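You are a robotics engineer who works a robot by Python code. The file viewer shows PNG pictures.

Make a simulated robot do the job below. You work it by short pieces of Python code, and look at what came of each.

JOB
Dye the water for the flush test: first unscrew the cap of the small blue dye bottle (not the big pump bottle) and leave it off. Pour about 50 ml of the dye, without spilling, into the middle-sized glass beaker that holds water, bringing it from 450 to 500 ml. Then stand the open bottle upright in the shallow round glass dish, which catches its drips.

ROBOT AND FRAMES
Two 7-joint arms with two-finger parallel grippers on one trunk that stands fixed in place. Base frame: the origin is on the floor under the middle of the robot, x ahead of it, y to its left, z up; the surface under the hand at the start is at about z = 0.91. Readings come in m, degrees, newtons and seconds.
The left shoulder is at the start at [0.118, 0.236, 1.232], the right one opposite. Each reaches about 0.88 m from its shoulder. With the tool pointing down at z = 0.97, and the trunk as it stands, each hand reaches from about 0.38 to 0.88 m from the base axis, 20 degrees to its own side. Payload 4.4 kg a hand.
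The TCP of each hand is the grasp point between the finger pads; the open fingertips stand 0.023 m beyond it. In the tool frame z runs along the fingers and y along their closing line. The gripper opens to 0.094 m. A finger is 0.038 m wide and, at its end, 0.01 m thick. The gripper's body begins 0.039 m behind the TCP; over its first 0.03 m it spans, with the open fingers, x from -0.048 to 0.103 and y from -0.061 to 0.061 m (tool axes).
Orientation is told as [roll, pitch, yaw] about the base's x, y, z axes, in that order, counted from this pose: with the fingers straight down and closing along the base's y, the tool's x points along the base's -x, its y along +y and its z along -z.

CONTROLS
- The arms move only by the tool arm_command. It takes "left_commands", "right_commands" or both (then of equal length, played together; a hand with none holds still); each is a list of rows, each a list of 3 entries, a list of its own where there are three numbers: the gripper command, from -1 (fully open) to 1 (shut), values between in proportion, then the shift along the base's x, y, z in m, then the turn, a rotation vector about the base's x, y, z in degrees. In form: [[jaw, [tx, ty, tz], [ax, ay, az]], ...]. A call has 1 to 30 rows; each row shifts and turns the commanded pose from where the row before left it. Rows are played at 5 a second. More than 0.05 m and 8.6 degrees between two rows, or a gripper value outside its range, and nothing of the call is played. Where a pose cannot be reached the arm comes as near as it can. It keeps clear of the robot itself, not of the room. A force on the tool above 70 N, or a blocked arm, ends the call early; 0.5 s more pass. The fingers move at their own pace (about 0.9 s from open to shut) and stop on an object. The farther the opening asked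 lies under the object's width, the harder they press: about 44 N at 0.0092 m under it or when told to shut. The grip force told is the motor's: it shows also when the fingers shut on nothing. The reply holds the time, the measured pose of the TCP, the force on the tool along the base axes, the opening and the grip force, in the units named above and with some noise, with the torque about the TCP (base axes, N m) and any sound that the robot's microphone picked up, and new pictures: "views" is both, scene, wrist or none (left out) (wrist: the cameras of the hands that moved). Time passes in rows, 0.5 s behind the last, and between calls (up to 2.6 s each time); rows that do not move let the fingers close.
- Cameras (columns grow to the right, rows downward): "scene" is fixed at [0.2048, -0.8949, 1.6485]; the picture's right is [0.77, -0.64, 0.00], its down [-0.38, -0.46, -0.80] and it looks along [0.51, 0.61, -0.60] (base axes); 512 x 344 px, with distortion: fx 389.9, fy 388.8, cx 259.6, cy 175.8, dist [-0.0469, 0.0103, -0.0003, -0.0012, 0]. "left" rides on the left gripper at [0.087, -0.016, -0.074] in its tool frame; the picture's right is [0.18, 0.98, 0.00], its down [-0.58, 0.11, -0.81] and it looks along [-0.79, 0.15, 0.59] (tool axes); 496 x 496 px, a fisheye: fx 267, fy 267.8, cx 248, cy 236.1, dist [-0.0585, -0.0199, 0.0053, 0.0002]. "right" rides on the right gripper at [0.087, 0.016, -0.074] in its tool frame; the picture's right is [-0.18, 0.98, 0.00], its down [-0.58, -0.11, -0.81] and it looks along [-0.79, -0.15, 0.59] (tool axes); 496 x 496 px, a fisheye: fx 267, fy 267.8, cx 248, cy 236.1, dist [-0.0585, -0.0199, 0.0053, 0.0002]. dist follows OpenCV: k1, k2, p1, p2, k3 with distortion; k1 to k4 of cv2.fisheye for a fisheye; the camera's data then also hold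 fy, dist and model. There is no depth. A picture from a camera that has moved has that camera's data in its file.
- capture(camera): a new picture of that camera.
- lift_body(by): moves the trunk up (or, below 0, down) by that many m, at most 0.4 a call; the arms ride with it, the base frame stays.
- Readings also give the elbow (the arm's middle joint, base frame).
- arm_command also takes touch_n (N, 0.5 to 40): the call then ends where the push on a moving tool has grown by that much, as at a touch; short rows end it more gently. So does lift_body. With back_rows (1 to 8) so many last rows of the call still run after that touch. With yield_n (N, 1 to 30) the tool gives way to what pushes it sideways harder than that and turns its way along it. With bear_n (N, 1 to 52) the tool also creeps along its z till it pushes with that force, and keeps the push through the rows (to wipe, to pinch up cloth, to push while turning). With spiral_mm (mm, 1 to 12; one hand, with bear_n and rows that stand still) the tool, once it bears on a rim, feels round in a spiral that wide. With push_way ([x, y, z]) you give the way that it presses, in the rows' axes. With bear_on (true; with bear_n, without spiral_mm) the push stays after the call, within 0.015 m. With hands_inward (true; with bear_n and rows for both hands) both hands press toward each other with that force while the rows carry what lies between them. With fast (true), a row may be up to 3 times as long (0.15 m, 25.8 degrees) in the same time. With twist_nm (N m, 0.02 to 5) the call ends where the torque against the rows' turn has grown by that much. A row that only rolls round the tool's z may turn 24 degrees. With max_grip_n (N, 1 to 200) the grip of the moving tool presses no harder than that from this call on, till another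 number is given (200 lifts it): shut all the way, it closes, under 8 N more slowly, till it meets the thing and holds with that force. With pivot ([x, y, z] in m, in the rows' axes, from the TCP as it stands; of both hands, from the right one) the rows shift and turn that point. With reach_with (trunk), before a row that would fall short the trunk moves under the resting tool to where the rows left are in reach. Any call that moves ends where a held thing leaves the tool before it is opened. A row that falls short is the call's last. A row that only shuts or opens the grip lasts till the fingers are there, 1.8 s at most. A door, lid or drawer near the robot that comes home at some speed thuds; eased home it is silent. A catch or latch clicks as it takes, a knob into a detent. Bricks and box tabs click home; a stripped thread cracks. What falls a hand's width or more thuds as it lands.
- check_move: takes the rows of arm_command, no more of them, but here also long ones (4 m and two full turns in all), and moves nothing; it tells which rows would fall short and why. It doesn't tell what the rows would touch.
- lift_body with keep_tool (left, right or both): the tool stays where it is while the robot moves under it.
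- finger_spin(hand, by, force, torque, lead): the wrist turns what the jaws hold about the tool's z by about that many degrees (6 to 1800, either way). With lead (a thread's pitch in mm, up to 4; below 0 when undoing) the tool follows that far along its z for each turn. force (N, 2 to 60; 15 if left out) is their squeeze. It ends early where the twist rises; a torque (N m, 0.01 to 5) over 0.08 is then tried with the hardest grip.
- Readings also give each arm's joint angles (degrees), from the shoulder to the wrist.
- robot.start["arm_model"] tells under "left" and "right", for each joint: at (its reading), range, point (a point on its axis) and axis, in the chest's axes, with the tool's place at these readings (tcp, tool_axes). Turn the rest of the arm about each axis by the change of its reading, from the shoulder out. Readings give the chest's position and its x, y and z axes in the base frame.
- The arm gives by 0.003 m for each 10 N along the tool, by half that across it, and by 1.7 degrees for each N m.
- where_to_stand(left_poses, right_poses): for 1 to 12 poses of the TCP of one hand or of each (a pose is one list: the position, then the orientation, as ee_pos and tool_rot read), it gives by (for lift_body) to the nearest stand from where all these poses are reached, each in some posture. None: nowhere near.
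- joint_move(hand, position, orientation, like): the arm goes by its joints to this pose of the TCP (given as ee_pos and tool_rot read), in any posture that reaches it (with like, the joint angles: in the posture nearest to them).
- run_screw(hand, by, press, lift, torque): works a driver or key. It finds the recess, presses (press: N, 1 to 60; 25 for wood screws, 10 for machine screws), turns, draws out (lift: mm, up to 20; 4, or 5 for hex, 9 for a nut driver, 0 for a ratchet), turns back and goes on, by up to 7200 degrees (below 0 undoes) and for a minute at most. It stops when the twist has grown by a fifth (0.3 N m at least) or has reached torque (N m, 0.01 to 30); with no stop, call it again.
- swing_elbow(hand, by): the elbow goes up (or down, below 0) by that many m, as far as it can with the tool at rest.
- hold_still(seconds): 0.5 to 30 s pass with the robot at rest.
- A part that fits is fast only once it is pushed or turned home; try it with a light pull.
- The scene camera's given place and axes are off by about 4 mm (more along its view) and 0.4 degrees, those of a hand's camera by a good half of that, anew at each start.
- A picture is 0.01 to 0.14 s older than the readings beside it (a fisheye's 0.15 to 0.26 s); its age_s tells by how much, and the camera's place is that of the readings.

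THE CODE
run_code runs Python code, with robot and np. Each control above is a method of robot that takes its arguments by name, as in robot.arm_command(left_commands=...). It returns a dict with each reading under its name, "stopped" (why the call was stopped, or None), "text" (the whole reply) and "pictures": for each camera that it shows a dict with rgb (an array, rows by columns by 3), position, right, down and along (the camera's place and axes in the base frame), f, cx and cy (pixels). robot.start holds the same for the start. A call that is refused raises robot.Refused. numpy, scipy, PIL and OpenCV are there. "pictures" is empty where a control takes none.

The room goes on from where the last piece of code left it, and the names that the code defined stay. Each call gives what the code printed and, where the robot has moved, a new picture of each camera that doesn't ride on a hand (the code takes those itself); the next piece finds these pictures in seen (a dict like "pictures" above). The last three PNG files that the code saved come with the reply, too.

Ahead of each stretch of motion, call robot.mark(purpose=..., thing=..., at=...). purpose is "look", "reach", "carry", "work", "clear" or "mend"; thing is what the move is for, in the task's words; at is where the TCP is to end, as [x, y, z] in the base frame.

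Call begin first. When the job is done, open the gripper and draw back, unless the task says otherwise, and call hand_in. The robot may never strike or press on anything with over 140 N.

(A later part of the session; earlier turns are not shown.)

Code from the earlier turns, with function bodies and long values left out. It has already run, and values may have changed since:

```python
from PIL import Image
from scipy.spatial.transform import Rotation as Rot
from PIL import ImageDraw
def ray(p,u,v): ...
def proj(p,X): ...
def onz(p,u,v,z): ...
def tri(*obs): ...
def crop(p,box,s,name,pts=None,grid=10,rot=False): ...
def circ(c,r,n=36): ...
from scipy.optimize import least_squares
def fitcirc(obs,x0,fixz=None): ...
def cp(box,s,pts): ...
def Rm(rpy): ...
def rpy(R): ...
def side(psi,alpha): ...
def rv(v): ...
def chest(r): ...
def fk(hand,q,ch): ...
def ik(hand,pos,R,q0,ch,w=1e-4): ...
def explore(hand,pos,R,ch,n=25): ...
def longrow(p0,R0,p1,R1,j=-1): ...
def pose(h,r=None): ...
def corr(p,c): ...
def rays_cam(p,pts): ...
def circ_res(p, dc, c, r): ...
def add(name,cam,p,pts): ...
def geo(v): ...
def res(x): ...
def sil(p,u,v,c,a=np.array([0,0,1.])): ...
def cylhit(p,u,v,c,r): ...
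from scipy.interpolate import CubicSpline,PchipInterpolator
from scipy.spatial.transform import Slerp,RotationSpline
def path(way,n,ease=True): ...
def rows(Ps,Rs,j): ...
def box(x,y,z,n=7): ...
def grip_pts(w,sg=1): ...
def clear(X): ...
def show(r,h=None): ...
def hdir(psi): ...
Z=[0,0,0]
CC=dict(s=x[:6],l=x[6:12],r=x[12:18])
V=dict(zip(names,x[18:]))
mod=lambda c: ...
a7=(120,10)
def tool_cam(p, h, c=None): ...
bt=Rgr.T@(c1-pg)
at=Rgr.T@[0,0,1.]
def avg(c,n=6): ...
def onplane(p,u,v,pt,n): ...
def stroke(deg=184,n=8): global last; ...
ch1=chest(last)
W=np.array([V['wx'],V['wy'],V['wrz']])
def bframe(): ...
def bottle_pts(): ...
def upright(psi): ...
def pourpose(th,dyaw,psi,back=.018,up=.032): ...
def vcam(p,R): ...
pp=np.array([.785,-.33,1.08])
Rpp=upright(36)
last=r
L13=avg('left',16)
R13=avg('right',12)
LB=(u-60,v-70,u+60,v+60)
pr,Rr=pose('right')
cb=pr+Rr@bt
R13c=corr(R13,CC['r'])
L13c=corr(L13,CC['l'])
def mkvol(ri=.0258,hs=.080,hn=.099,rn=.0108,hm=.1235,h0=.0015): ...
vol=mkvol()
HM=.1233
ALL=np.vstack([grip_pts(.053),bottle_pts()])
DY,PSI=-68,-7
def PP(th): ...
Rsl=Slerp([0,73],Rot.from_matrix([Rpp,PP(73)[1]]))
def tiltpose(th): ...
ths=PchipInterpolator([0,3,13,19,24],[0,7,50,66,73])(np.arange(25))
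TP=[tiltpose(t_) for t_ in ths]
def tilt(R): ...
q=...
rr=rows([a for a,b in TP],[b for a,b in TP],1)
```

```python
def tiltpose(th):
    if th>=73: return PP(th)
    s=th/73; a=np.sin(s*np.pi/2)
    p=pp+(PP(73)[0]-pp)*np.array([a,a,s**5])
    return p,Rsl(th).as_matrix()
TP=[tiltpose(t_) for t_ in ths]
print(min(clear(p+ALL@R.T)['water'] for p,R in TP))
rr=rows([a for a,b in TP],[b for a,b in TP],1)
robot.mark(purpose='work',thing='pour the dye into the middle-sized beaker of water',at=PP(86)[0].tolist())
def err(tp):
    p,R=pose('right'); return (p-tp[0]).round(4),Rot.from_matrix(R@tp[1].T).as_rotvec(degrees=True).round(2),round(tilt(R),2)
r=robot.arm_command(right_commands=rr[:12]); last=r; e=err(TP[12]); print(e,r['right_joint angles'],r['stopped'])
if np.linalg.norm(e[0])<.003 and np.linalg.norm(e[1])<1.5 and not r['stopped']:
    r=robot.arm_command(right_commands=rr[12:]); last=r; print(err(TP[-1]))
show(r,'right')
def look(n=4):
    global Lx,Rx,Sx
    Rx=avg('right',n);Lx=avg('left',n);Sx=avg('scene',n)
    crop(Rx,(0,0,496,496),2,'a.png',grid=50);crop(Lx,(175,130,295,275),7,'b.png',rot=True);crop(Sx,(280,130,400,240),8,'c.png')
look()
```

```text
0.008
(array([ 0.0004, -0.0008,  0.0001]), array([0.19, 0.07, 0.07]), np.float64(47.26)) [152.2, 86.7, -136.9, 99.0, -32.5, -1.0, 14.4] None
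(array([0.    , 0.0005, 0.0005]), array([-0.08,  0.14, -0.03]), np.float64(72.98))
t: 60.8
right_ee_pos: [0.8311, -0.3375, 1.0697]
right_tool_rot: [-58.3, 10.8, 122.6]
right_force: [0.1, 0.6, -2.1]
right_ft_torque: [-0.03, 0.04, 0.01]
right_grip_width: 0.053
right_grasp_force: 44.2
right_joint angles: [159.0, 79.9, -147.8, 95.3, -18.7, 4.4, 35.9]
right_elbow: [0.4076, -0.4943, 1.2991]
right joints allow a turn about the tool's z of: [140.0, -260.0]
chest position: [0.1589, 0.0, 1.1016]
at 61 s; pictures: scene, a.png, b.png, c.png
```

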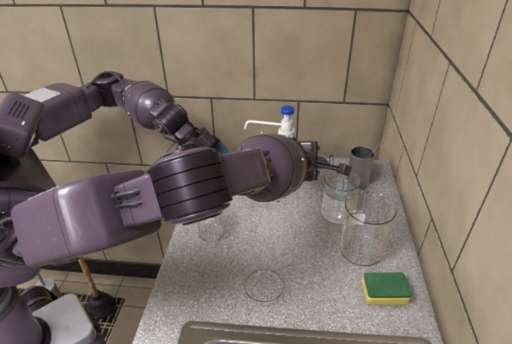

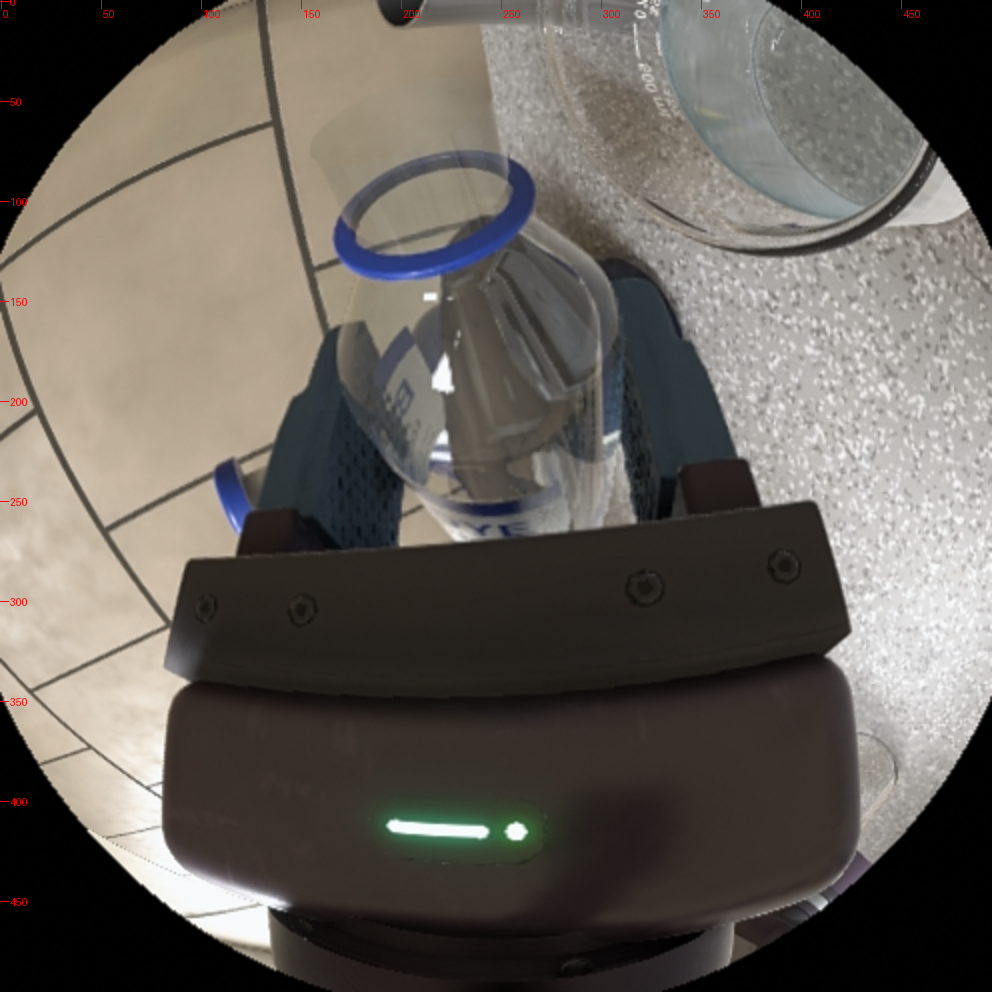

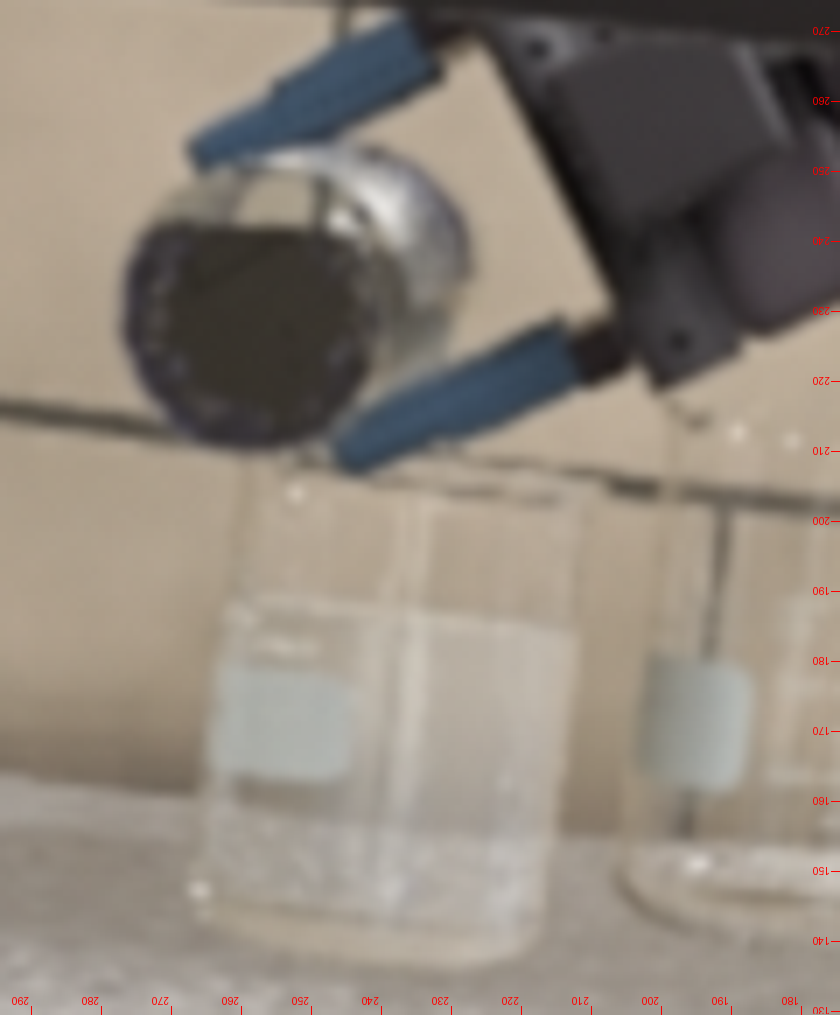

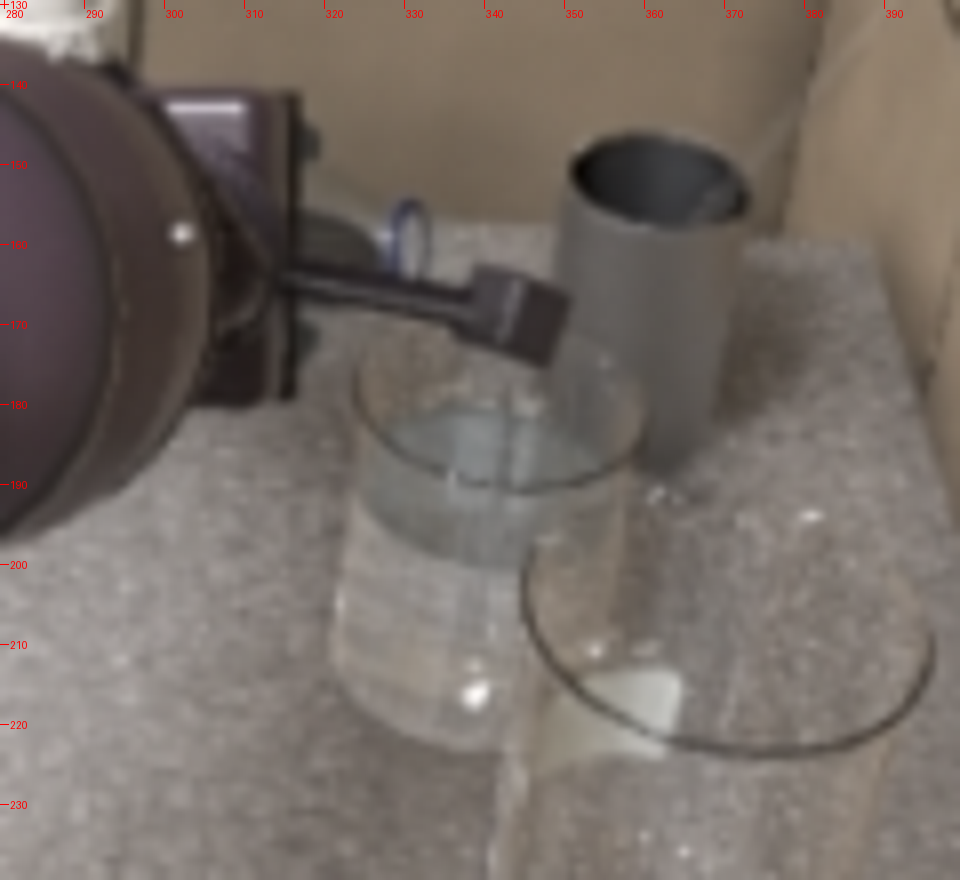

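```python
from scipy.ndimage import map_coordinates
def unwrap(p,az0,az1,z0=.94,z1=1.04,r_=.0429,na=300,nz=400):
    az=np.radians(np.linspace(az0,az1,na)); zs=np.linspace(z1,z0,nz)
    A,Zz=np.meshgrid(az,zs); X=np.stack([W[0]+r_*np.cos(A),W[1]+r_*np.sin(A),Zz],-1).reshape(-1,3)
    uv=proj(p,X); im=np.stack([map_coordinates(p['rgb'][...,k].astype(float),[uv[:,1],uv[:,0]],order=3) for k in range(3)],-1).reshape(nz,na,3)
    return zs,np.clip(im,0,255)
def strips(items,name):
    out=[]
    for zs,im in items:
        I=Image.fromarray(im.astype(np.uint8)).resize((im.shape[1]*3//2,im.shape[0]*2)); d=ImageDraw.Draw(I)
        for z in np.arange(np.ceil(zs[-1]*200)/200,zs[0],.005):
            y=(zs[0]-z)/(zs[0]-zs[-1])*I.height; d.line([0,y,14,y],fill='red'); d.text((16,y-5),f'{z:.3f}',fill='red')
        out.append(np.array(I))
    Image.fromarray(np.hstack(out)).save(name)
Lb=avg('left',16);Rb=avg('right',12);Sb=avg('scene',12)
cur=73.
def tiltto(th,step=.5,hold=0):
    global cur,last
    n=max(1,int(round(abs(th-cur)/step))); T=[PP(t_) for t_ in np.linspace(cur,th,n+1)]
    r=robot.arm_command(right_commands=rows([a for a,b in T],[b for a,b in T],1)+[[1,Z,Z]]*hold); last=r; cur=th
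    print(err(T[-1]),r['stopped']); show(r,'right')
tiltto(81,.5,5)
look(6)
strips([unwrap(corr(Lb,CC['l']),55,195),unwrap(corr(Lx,CC['l']),55,195),unwrap(corr(Rb,CC['r']),170,30),unwrap(corr(Rx,CC['r']),170,30)],'b.png')
```

```text
(array([ 0.0007,  0.0006, -0.0007]), array([-0.18, -0.2 , -0.12]), np.float64(80.76)) None
t: 65.6
right_ee_pos: [0.832, -0.3379, 1.07]
right_tool_rot: [-60.0, 3.2, 122.3]
right_force: [0.3, -0.2, -0.8]
right_mean force: [0.17, -0.04, -1.23]
right_ft_torque: [0.03, 0.0, 0.0]
right_grip_width: 0.053
right_grasp_force: 43.8
right_joint angles: [152.8, 84.1, -137.9, 94.1, -23.8, 9.5, 43.5]
right_elbow: [0.4014, -0.5132, 1.2742]
right joints allow a turn about the tool's z of: [160.0, -250.0]
chest position: [0.1594, 0.0, 1.101]
at 74 s; pictures: scene, a.png, c.png, b.png
```

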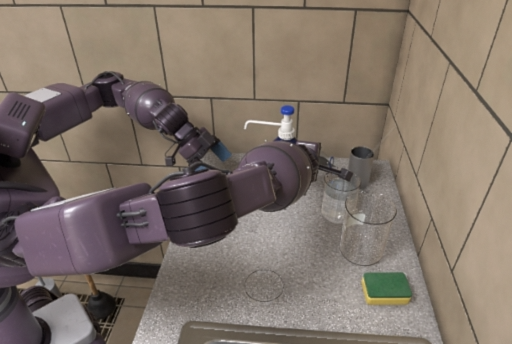

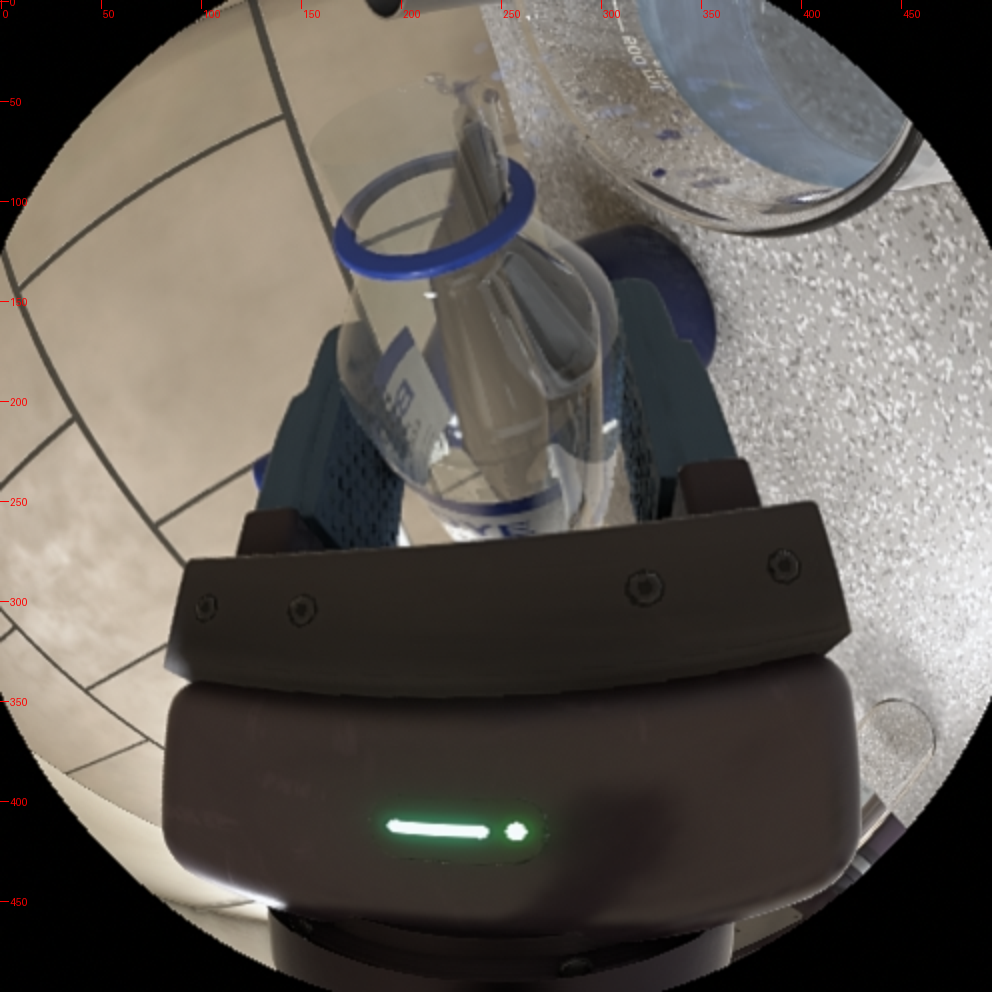

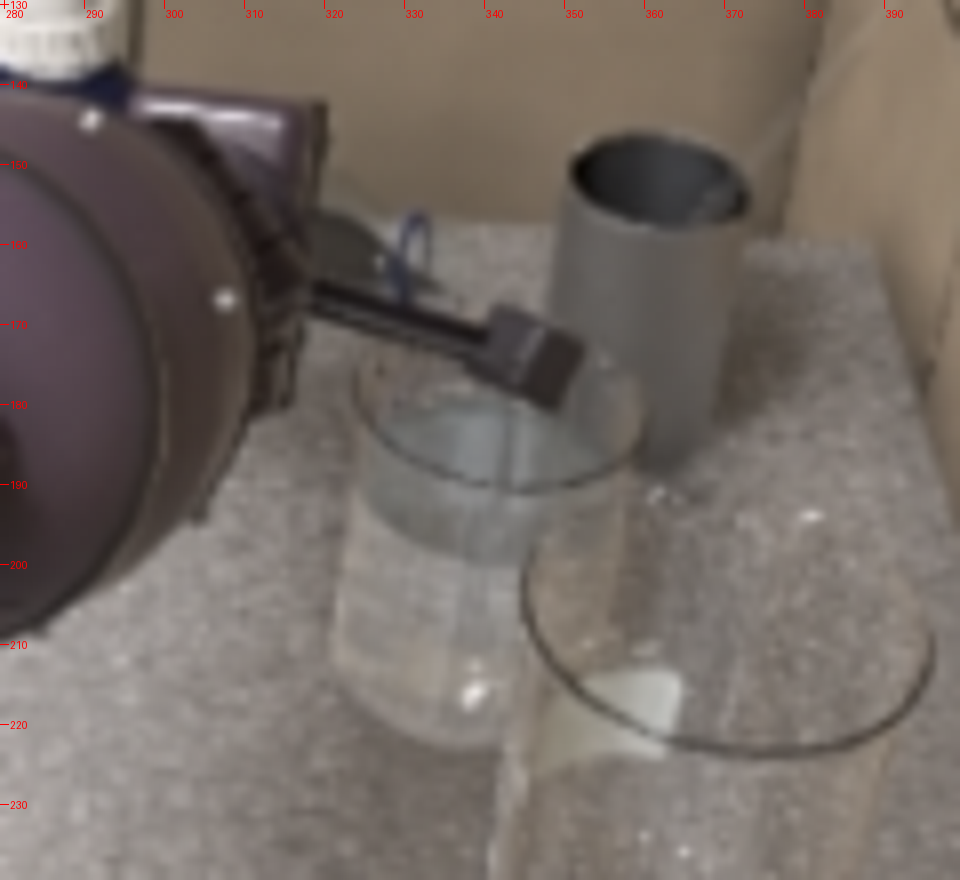

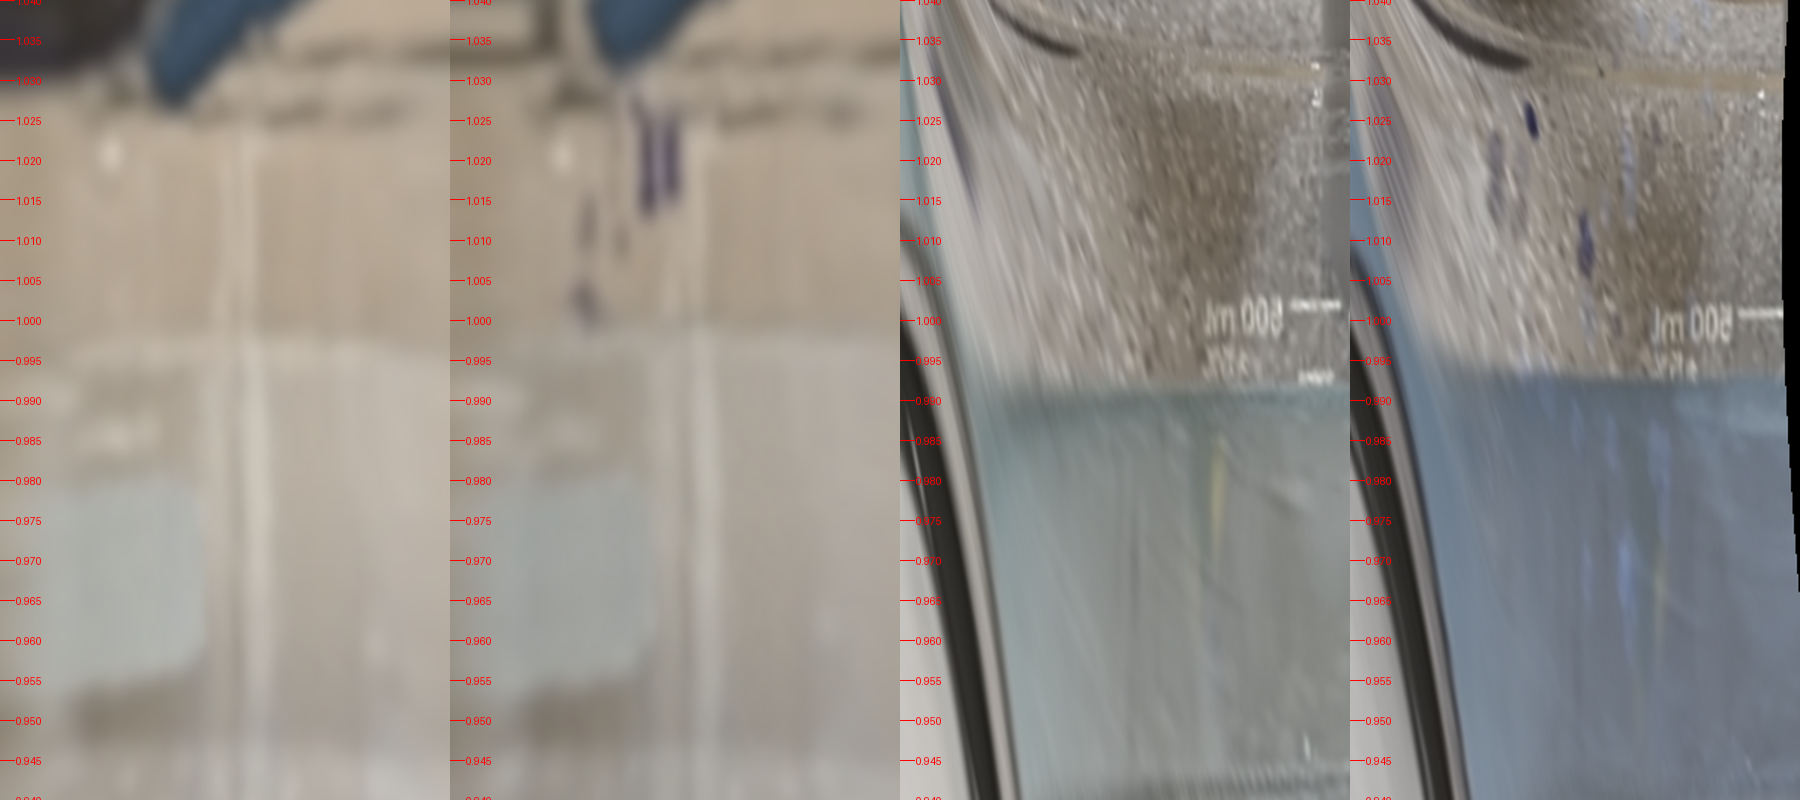

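```python
Rx=avg('right',6);Lx=avg('left',8);Sx=avg('scene',6)
crop(Rx,(200,0,496,250),4,'a.png',grid=20);crop(Lx,(175,95,315,275),6,'c.png',rot=True)
strips([unwrap(corr(Lb,CC['l']),55,195),unwrap(corr(Lx,CC['l']),55,195),unwrap(corr(Rb,CC['r']),30,130),unwrap(corr(Rx,CC['r']),30,130)],'b.png')
pr,Rr=pose('right'); print(pr+Rr@(bt+at*HM)-W)
```

```text
[-0.00593256  0.01659076  0.04482747]
at 81 s; pictures: a.png, c.png, b.png
```

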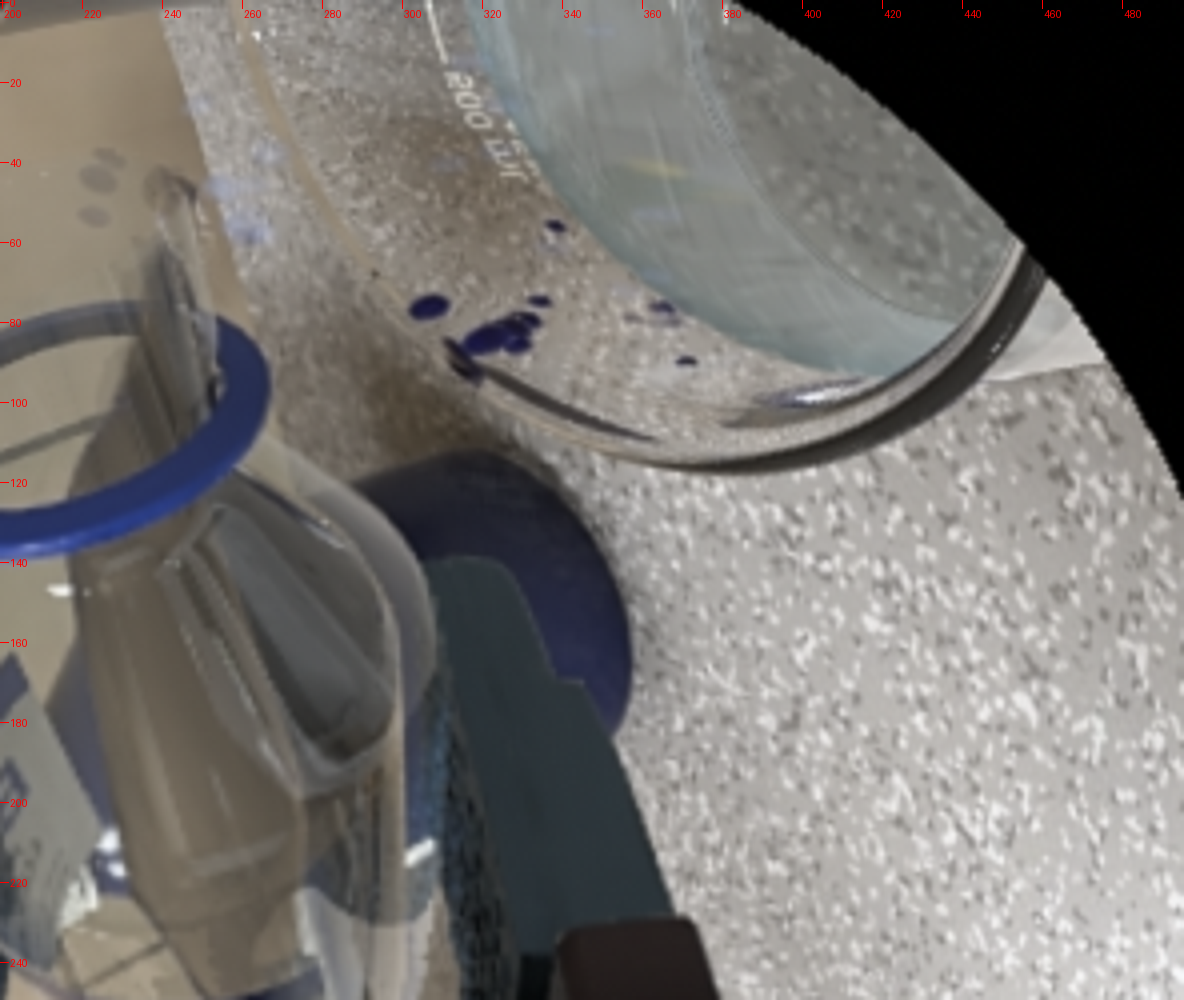

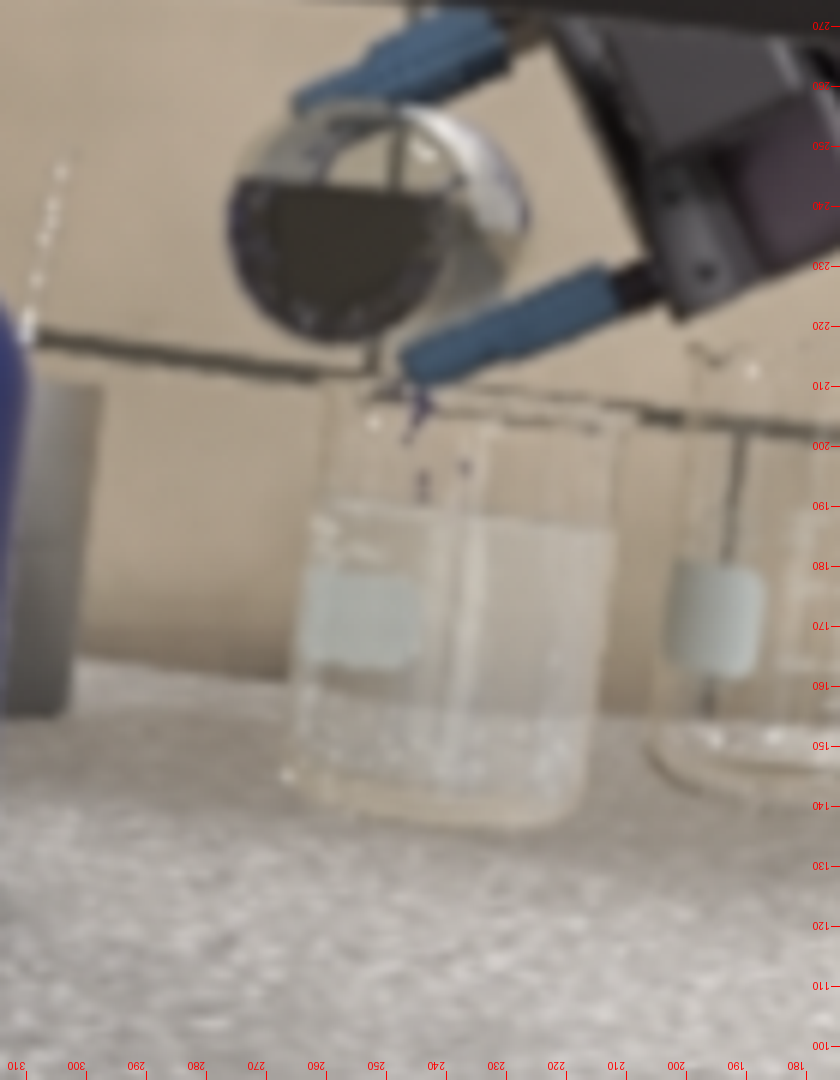

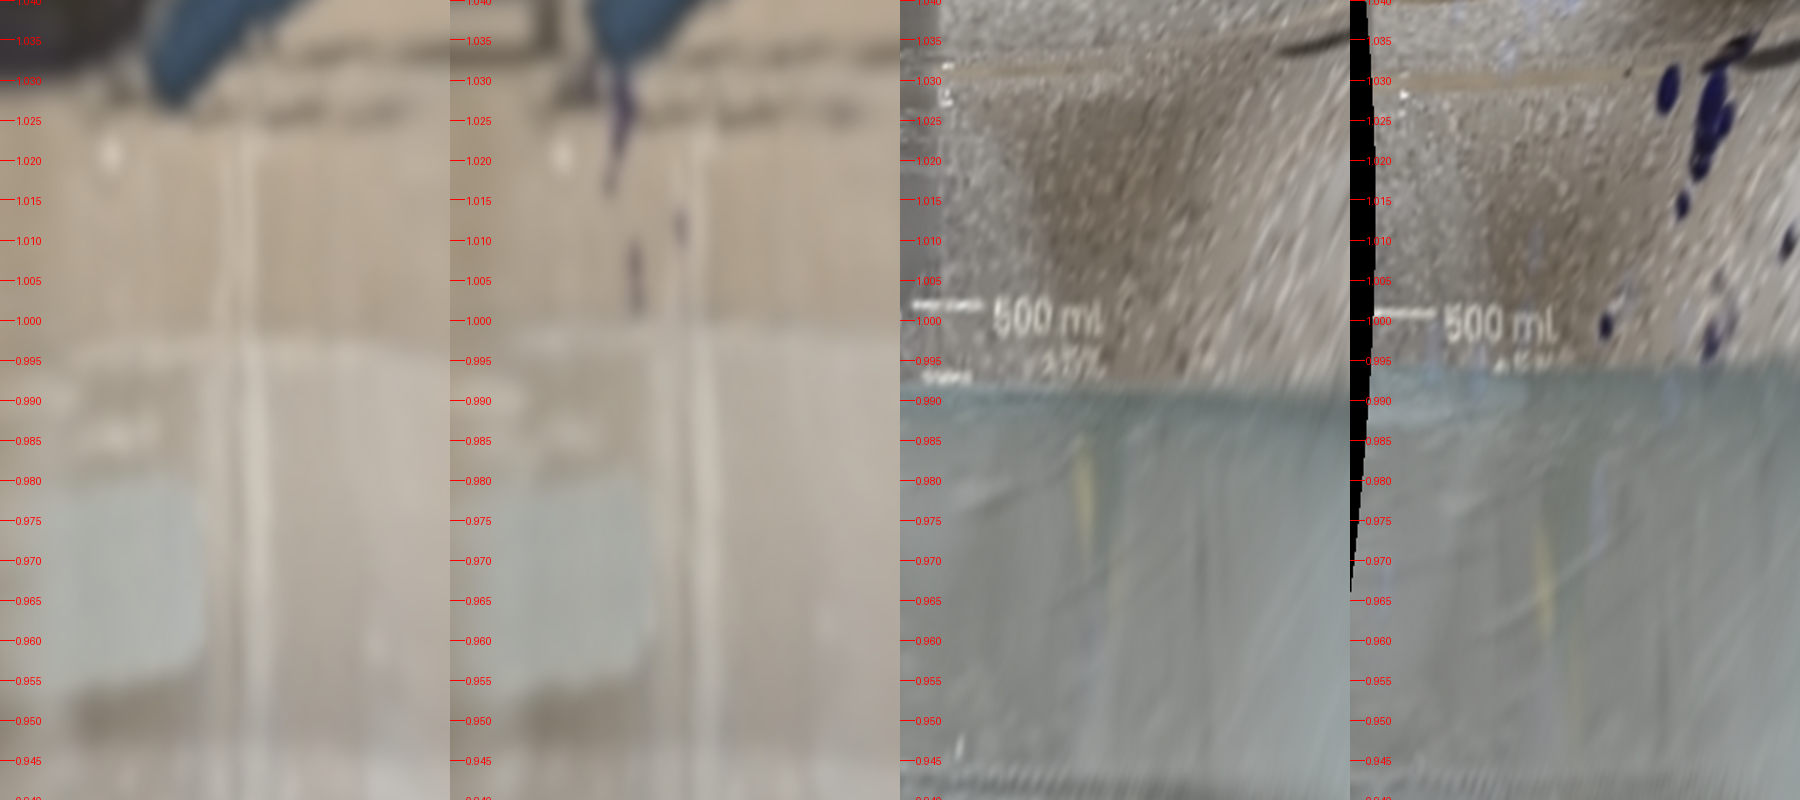

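```python
from scipy.special import erf
def edge(p,az0,az1,zc,hw=.007,ch=None):
    zs,im=unwrap(p,az0,az1,zc-hw,zc+hw,na=60,nz=100); pr_=im.mean(1)
    f=pr_[:,2]-pr_[:,0] if ch is None else pr_@ch
    m=lambda a:a[0]+a[1]*erf((zs-a[2])/a[3])
    s=least_squares(lambda a:m(a)-f,[f.mean(),(f[0]-f[-1])/2,zc,.002],x_scale=[1,1,.001,.001]); return s.x[2]
def lev(Lp,zc):
    p=corr(Lp,CC['l']); e=edge(p,140,170,zc); a=edge(p,72,98,.980,.006); b=edge(p,72,98,.954,.006)
    return round(e,5),round(a,5),round(b,5),round(e-(a+b)/2,5)
print(lev(L13,.997),lev(Lb,.997),lev(Lx,.999))
Rxc=corr(Rx,CC['r']); d=hdir(DY); lip=pr+Rr@(bt+at*HM)+[0,0,-.0124]+.002*d
pts=np.vstack([[lip-d*b_+[0,0,-z] for z in np.linspace(0.0 if b_<.02 else .02,.067,15)] for b_ in (0,.017,.038)])
crop(Rxc,(200,0,496,250),4,'a.png',grid=20,pts=pts)
for bk,up in[(0,.042),(0,.038),(-.004,.044),(.005,.036)]:
    print(bk,up,[ (th,clear(p+ALL@R.T)['water'],clear(p+ALL@R.T)['big']) for th in(81,86) for p,R in [pourpose(th,DY,PSI,bk,up)]])
vol=mkvol(hs=.084,hn=.103,rn=.0115,hm=.1233);print([(t,round(vol(t))) for t in range(76,92)])
```

```text
(np.float64(0.99917), np.float64(0.98028), np.float64(0.95473), np.float64(0.03166)) (np.float64(0.99843), np.float64(0.97938), np.float64(0.95401), np.float64(0.03174)) (np.float64(1.00093), np.float64(0.97938), np.float64(0.95362), np.float64(0.03443))
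0 0.042 [(81, 0.002, 0.025), (86, 0.008, 0.021)]
0 0.038 [(81, 0.002, 0.021), (86, 0.006, 0.018)]
-0.004 0.044 [(81, 0.003, 0.026), (86, 0.008, 0.022)]
0.005 0.036 [(81, 0.007, 0.022), (86, 0.01, 0.019)]
[(76, 130), (77, 124), (78, 117), (79, 111), (80, 105), (81, 98), (82, 92), (83, 85), (84, 79), (85, 73), (86, 66), (87, 60), (88, 54), (89, 48), (90, 42), (91, 37)]
at 81 s; pictures: a.png
```

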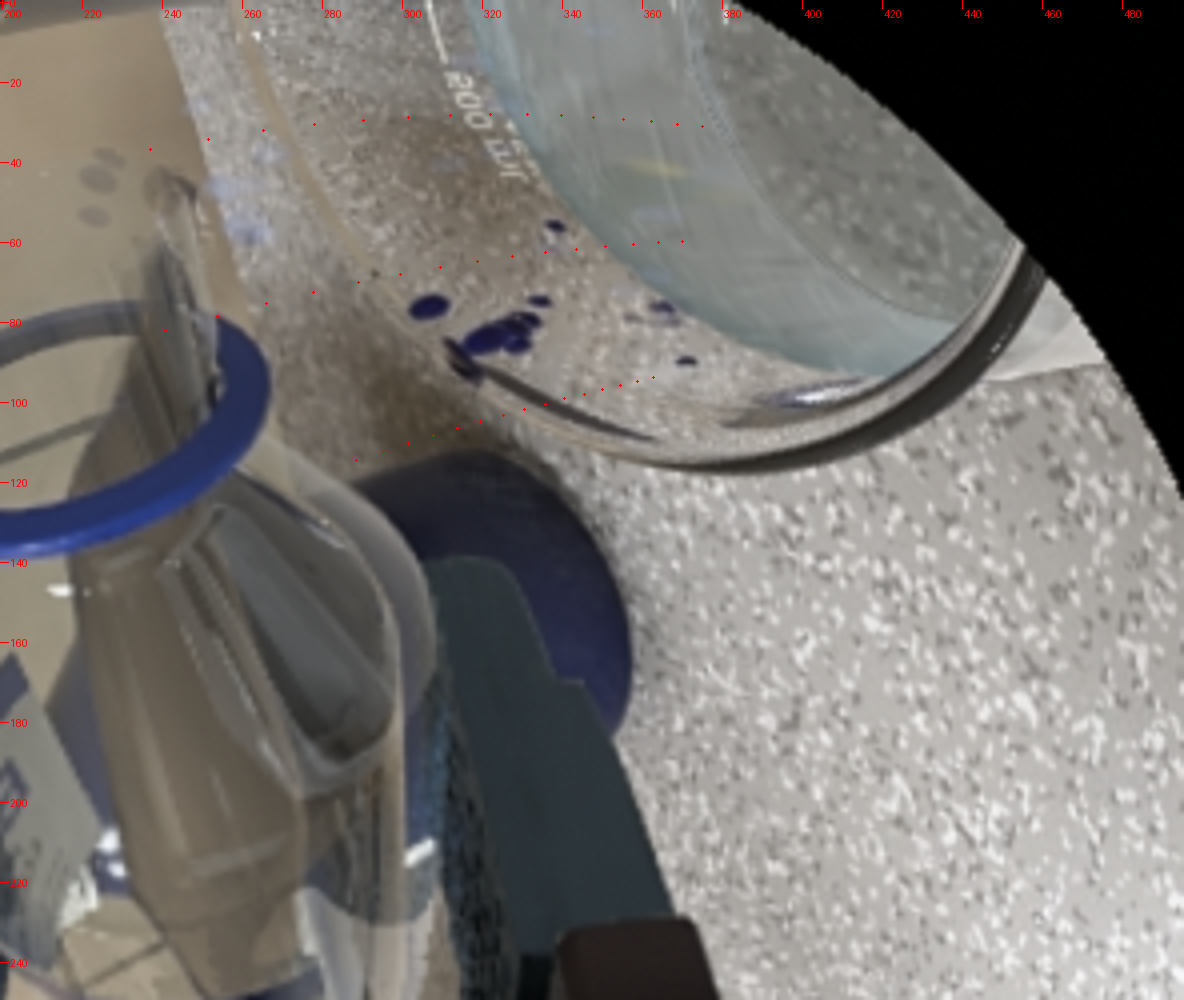

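```python
def PP2(th): return pourpose(th,DY,PSI,back=0.0,up=float(np.interp(th,[65,73,81,87],[.068,.057,.046,.039])))
th_=[81,81.3,82.5,84.3,86,87]
T=[PP(81)]+[(PP(t_)[0]*(1-a)+PP2(t_)[0]*a+[0,0,b_],PP2(t_)[1]) for t_,a,b_ in zip(th_,[.3,.7,1,1,1,1],[.002,.002,0,0,0,0])]
Tb=[PP2(t_) for t_ in [87,84.5,81,77.5,74.5,73]]
print([clear(p+ALL@R.T)['water'] for p,R in T+Tb],[clear(p+ALL@R.T)['big'] for p,R in T+Tb])
go=rows([a for a,b in T],[b for a,b in T],1); bk=rows([a for a,b in Tb],[b for a,b in Tb],1)
t=robot.check_move(right_commands=go+bk)['text'];print(t); assert t.startswith('every')
frames=[];ml=20
r=robot.arm_command(right_commands=go); last=r; print(r['t'],err(T[-1]),r['stopped'])
try:
    for i in range(10):
        f=robot.capture(camera='left')['pictures']['left']; frames.append(f)
        e=lev(f,.9984+min(max(ml,20),50)*.00018+.0005); ml=(e[3]-.0317)/.0089*50; print(i,round(ml,1))
        if ml>45.5: break
finally:
    r=robot.arm_command(right_commands=bk); last=r; print(r['t'],err(Tb[-1]),r['stopped'])
Rx=avg('right',5);Lx=avg('left',6)
print(lev(Lx,1.006))
crop(Rx,(0,0,496,496),2,'a.png',grid=50);crop(Lx,(175,95,315,275),6,'c.png',rot=True)
strips([unwrap(corr(Lb,CC['l']),55,195),unwrap(corr(Lx,CC['l']),55,195),unwrap(corr(Rb,CC['r']),30,130),unwrap(corr(Rx,CC['r']),30,130)],'b.png')
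```

```text
[0.01, 0.013, 0.008, 0.005, 0.006, 0.006, 0.007, 0.007, 0.006, 0.005, 0.007, 0.008, 0.008] [0.026, 0.027, 0.028, 0.026, 0.022, 0.02, 0.018, 0.018, 0.022, 0.028, 0.036, 0.042, 0.045]
every row is in reach
83.2 (array([-0.0016, -0.0001,  0.001 ]), array([-0.03,  0.12, -0.11]), np.float64(87.02)) None
0 7.0
1 17.9
2 22.0
3 23.9
4 29.7
5 23.3
6 30.1
7 29.5
8 31.9
9 32.1
89.9 (array([-0.0001, -0.0002,  0.0009]), array([0.11, 0.02, 0.01]), np.float64(73.11)) None
(np.float64(1.0035), np.float64(0.97903), np.float64(0.95452), np.float64(0.03673))
at 91 s; pictures: scene, a.png, c.png, b.png
```

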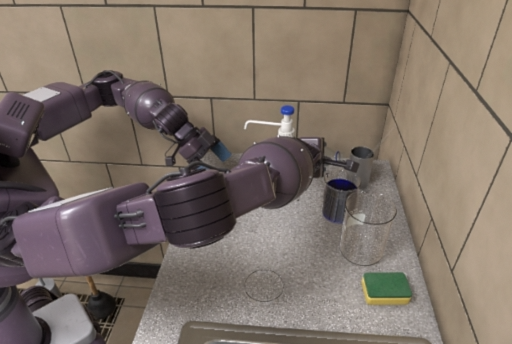

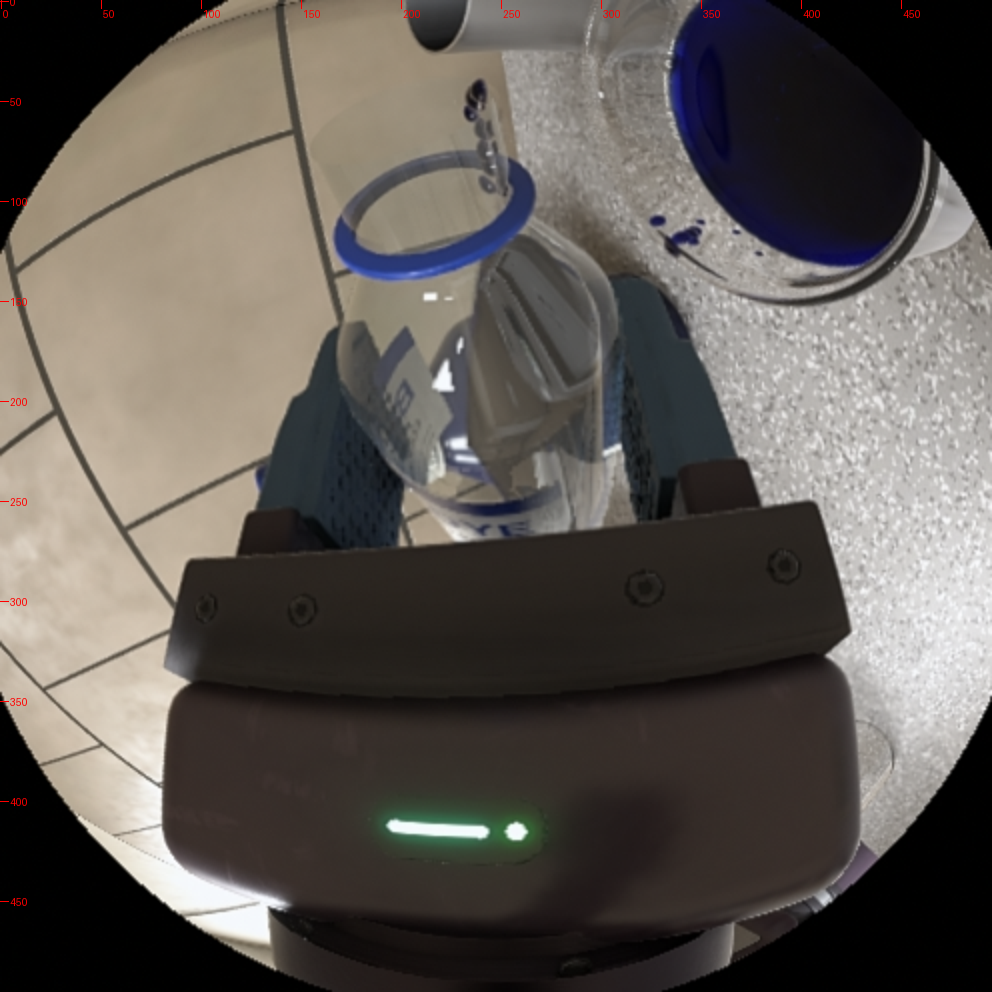

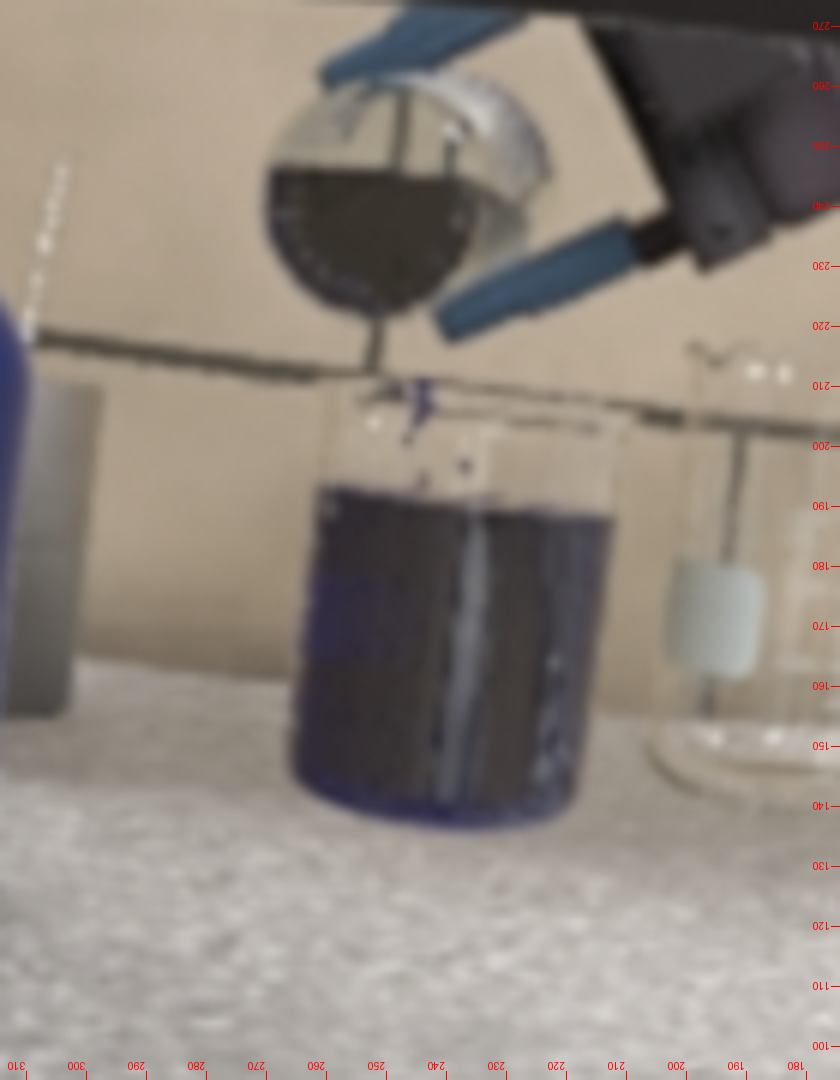

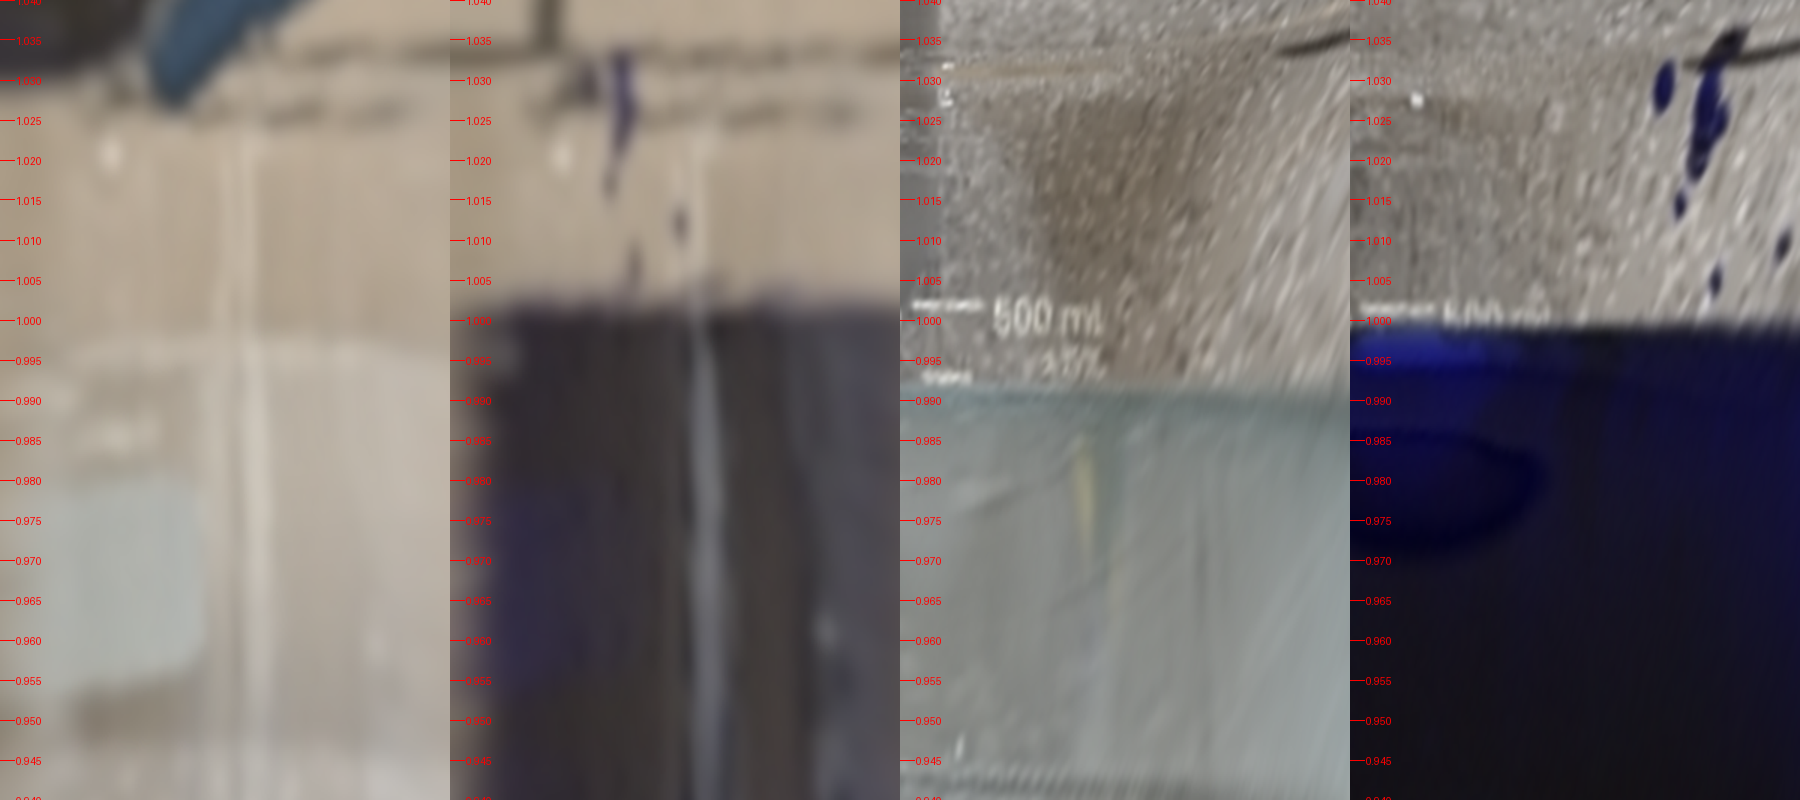

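```python
Ry=avg('right',12);Ly=avg('left',16);Sy=avg('scene',16)
def lin(p):
    q=dict(p);q['rgb']=255*(p['rgb']/255.)**2.2;return q
def two(p1,p2,box,s,name,rot=False,pts1=None,pts2=None):
    crop(p1,box,s,'t1.png',rot=rot,pts=pts1);crop(p2,box,s,'t2.png',rot=rot,pts=pts2)
    Image.fromarray(np.hstack([np.array(Image.open('t1.png')),np.array(Image.open('t2.png'))])).save(name)
    import os;os.remove('t1.png');os.remove('t2.png')
two(Lb,Ly,(200,175,290,270),10,'a.png',rot=True)
two(Rb,Ry,(160,90,330,280),5,'b.png')
two(Sb,Sy,(315,165,365,230),14,'c.png')
for nm,p in(('Lb',Lb),('Ly',Ly)):
    for az in((130,150),(150,170),(170,190)):
        zs,im=unwrap(corr(lin(p),CC['l']),*az,.990,1.012,na=30,nz=23); print(nm,az,im.mean(1)[:,1].round(0)[::-1],(im.mean(1)[:,2]/im.mean(1)[:,0]).round(2)[::-1] if nm=='Lb' else '')
for nm,p in(('Rb',Rb),('Ry',Ry)):
    for az in((37,46),(78,88)):
        zs,im=unwrap(corr(lin(p),CC['r']),*az,.988,1.005,na=30,nz=35); print(nm,az,im.mean(1)[:,0].round(0)[::-1])
print(Ly['position'],Lb['position'],Ry['position'],Rb['position'])
```

```text
Lb (130, 150) [121. 120. 120. 122. 125. 129. 129. 121. 110. 101.  96.  95.  97.  98.
  99. 100. 101. 101. 101. 101. 101. 102. 102.] [0.78 0.78 0.78 0.78 0.78 0.77 0.76 0.74 0.72 0.69 0.67 0.66 0.65 0.65
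 0.64 0.65 0.65 0.65 0.65 0.65 0.65 0.65 0.65]
Lb (150, 170) [118. 118. 118. 120. 123. 126. 123. 114. 104.  97.  95.  95.  96.  97.
  97.  97.  98.  99.  99.  99. 100. 100. 101.] [0.77 0.77 0.77 0.77 0.77 0.77 0.76 0.74 0.71 0.68 0.66 0.65 0.65 0.64
 0.64 0.64 0.65 0.65 0.64 0.64 0.65 0.64 0.64]
Lb (170, 190) [125. 124. 125. 125. 123. 118. 111. 103.  98.  96.  95.  95.  95.  96.
  97.  98. 100. 101. 102. 103. 103. 103. 103.] [0.79 0.79 0.8  0.8  0.79 0.77 0.75 0.73 0.7  0.68 0.67 0.66 0.65 0.65
 0.65 0.65 0.65 0.65 0.65 0.65 0.65 0.65 0.66]
Ly (130, 150) [18. 17. 16. 16. 15. 13. 12. 10.  9. 10. 13. 22. 36. 48. 57. 65. 75. 84.
 88. 90. 90. 89. 90.] 
Ly (150, 170) [11. 11. 11. 11. 11. 11. 10. 10. 10. 11. 15. 22. 32. 45. 57. 69. 79. 85.
 87. 88. 88. 88. 88.] 
Ly (170, 190) [15. 16. 16. 16. 16. 16. 16. 15. 15. 15. 18. 26. 39. 56. 71. 83. 91. 94.
 96. 97. 97. 97. 97.] 
Rb (37, 46) [ 57.  54.  52.  52.  53.  54.  58.  68.  95. 131. 136. 104.  71.  61.
  64.  65.  64.  65.  67.  69.  68.  67.  67.  69.  68.  67.  86. 129.
 144. 101.  59.  55.  59.  58.  58.]
Rb (78, 88) [41. 39. 37. 36. 36. 40. 46. 54. 57. 58. 58. 58. 58. 59. 60. 60. 61. 61.
 63. 64. 65. 65. 64. 63. 63. 64. 64. 61. 57. 55. 55. 56. 58. 58. 55.]
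Ry (37, 46) [  1.   1.   1.   1.   1.   1.   1.   1.   1.   1.   0.   0.   1.   1.
   2.   2.   3.   3.   4.   6.   7.  10.  16.  30.  56.  91. 117. 111.
  79.  53.  49.  52.  52.  51.  50.]
Ry (78, 88) [ 1.  1.  1.  1.  1.  1.  1.  1.  1.  1.  1.  1.  1.  1.  1.  1.  1.  1.
  1.  1.  2. 10. 31. 58. 79. 86. 85. 84. 84. 82. 80. 79. 80. 84. 89.]
[ 0.5944 -0.046   1.0187] [ 0.5946 -0.0459  1.019 ] [ 0.8194 -0.4598  1.1256] [ 0.814  -0.4438  1.11  ]
at 91 s; pictures: a.png, b.png, c.png
```

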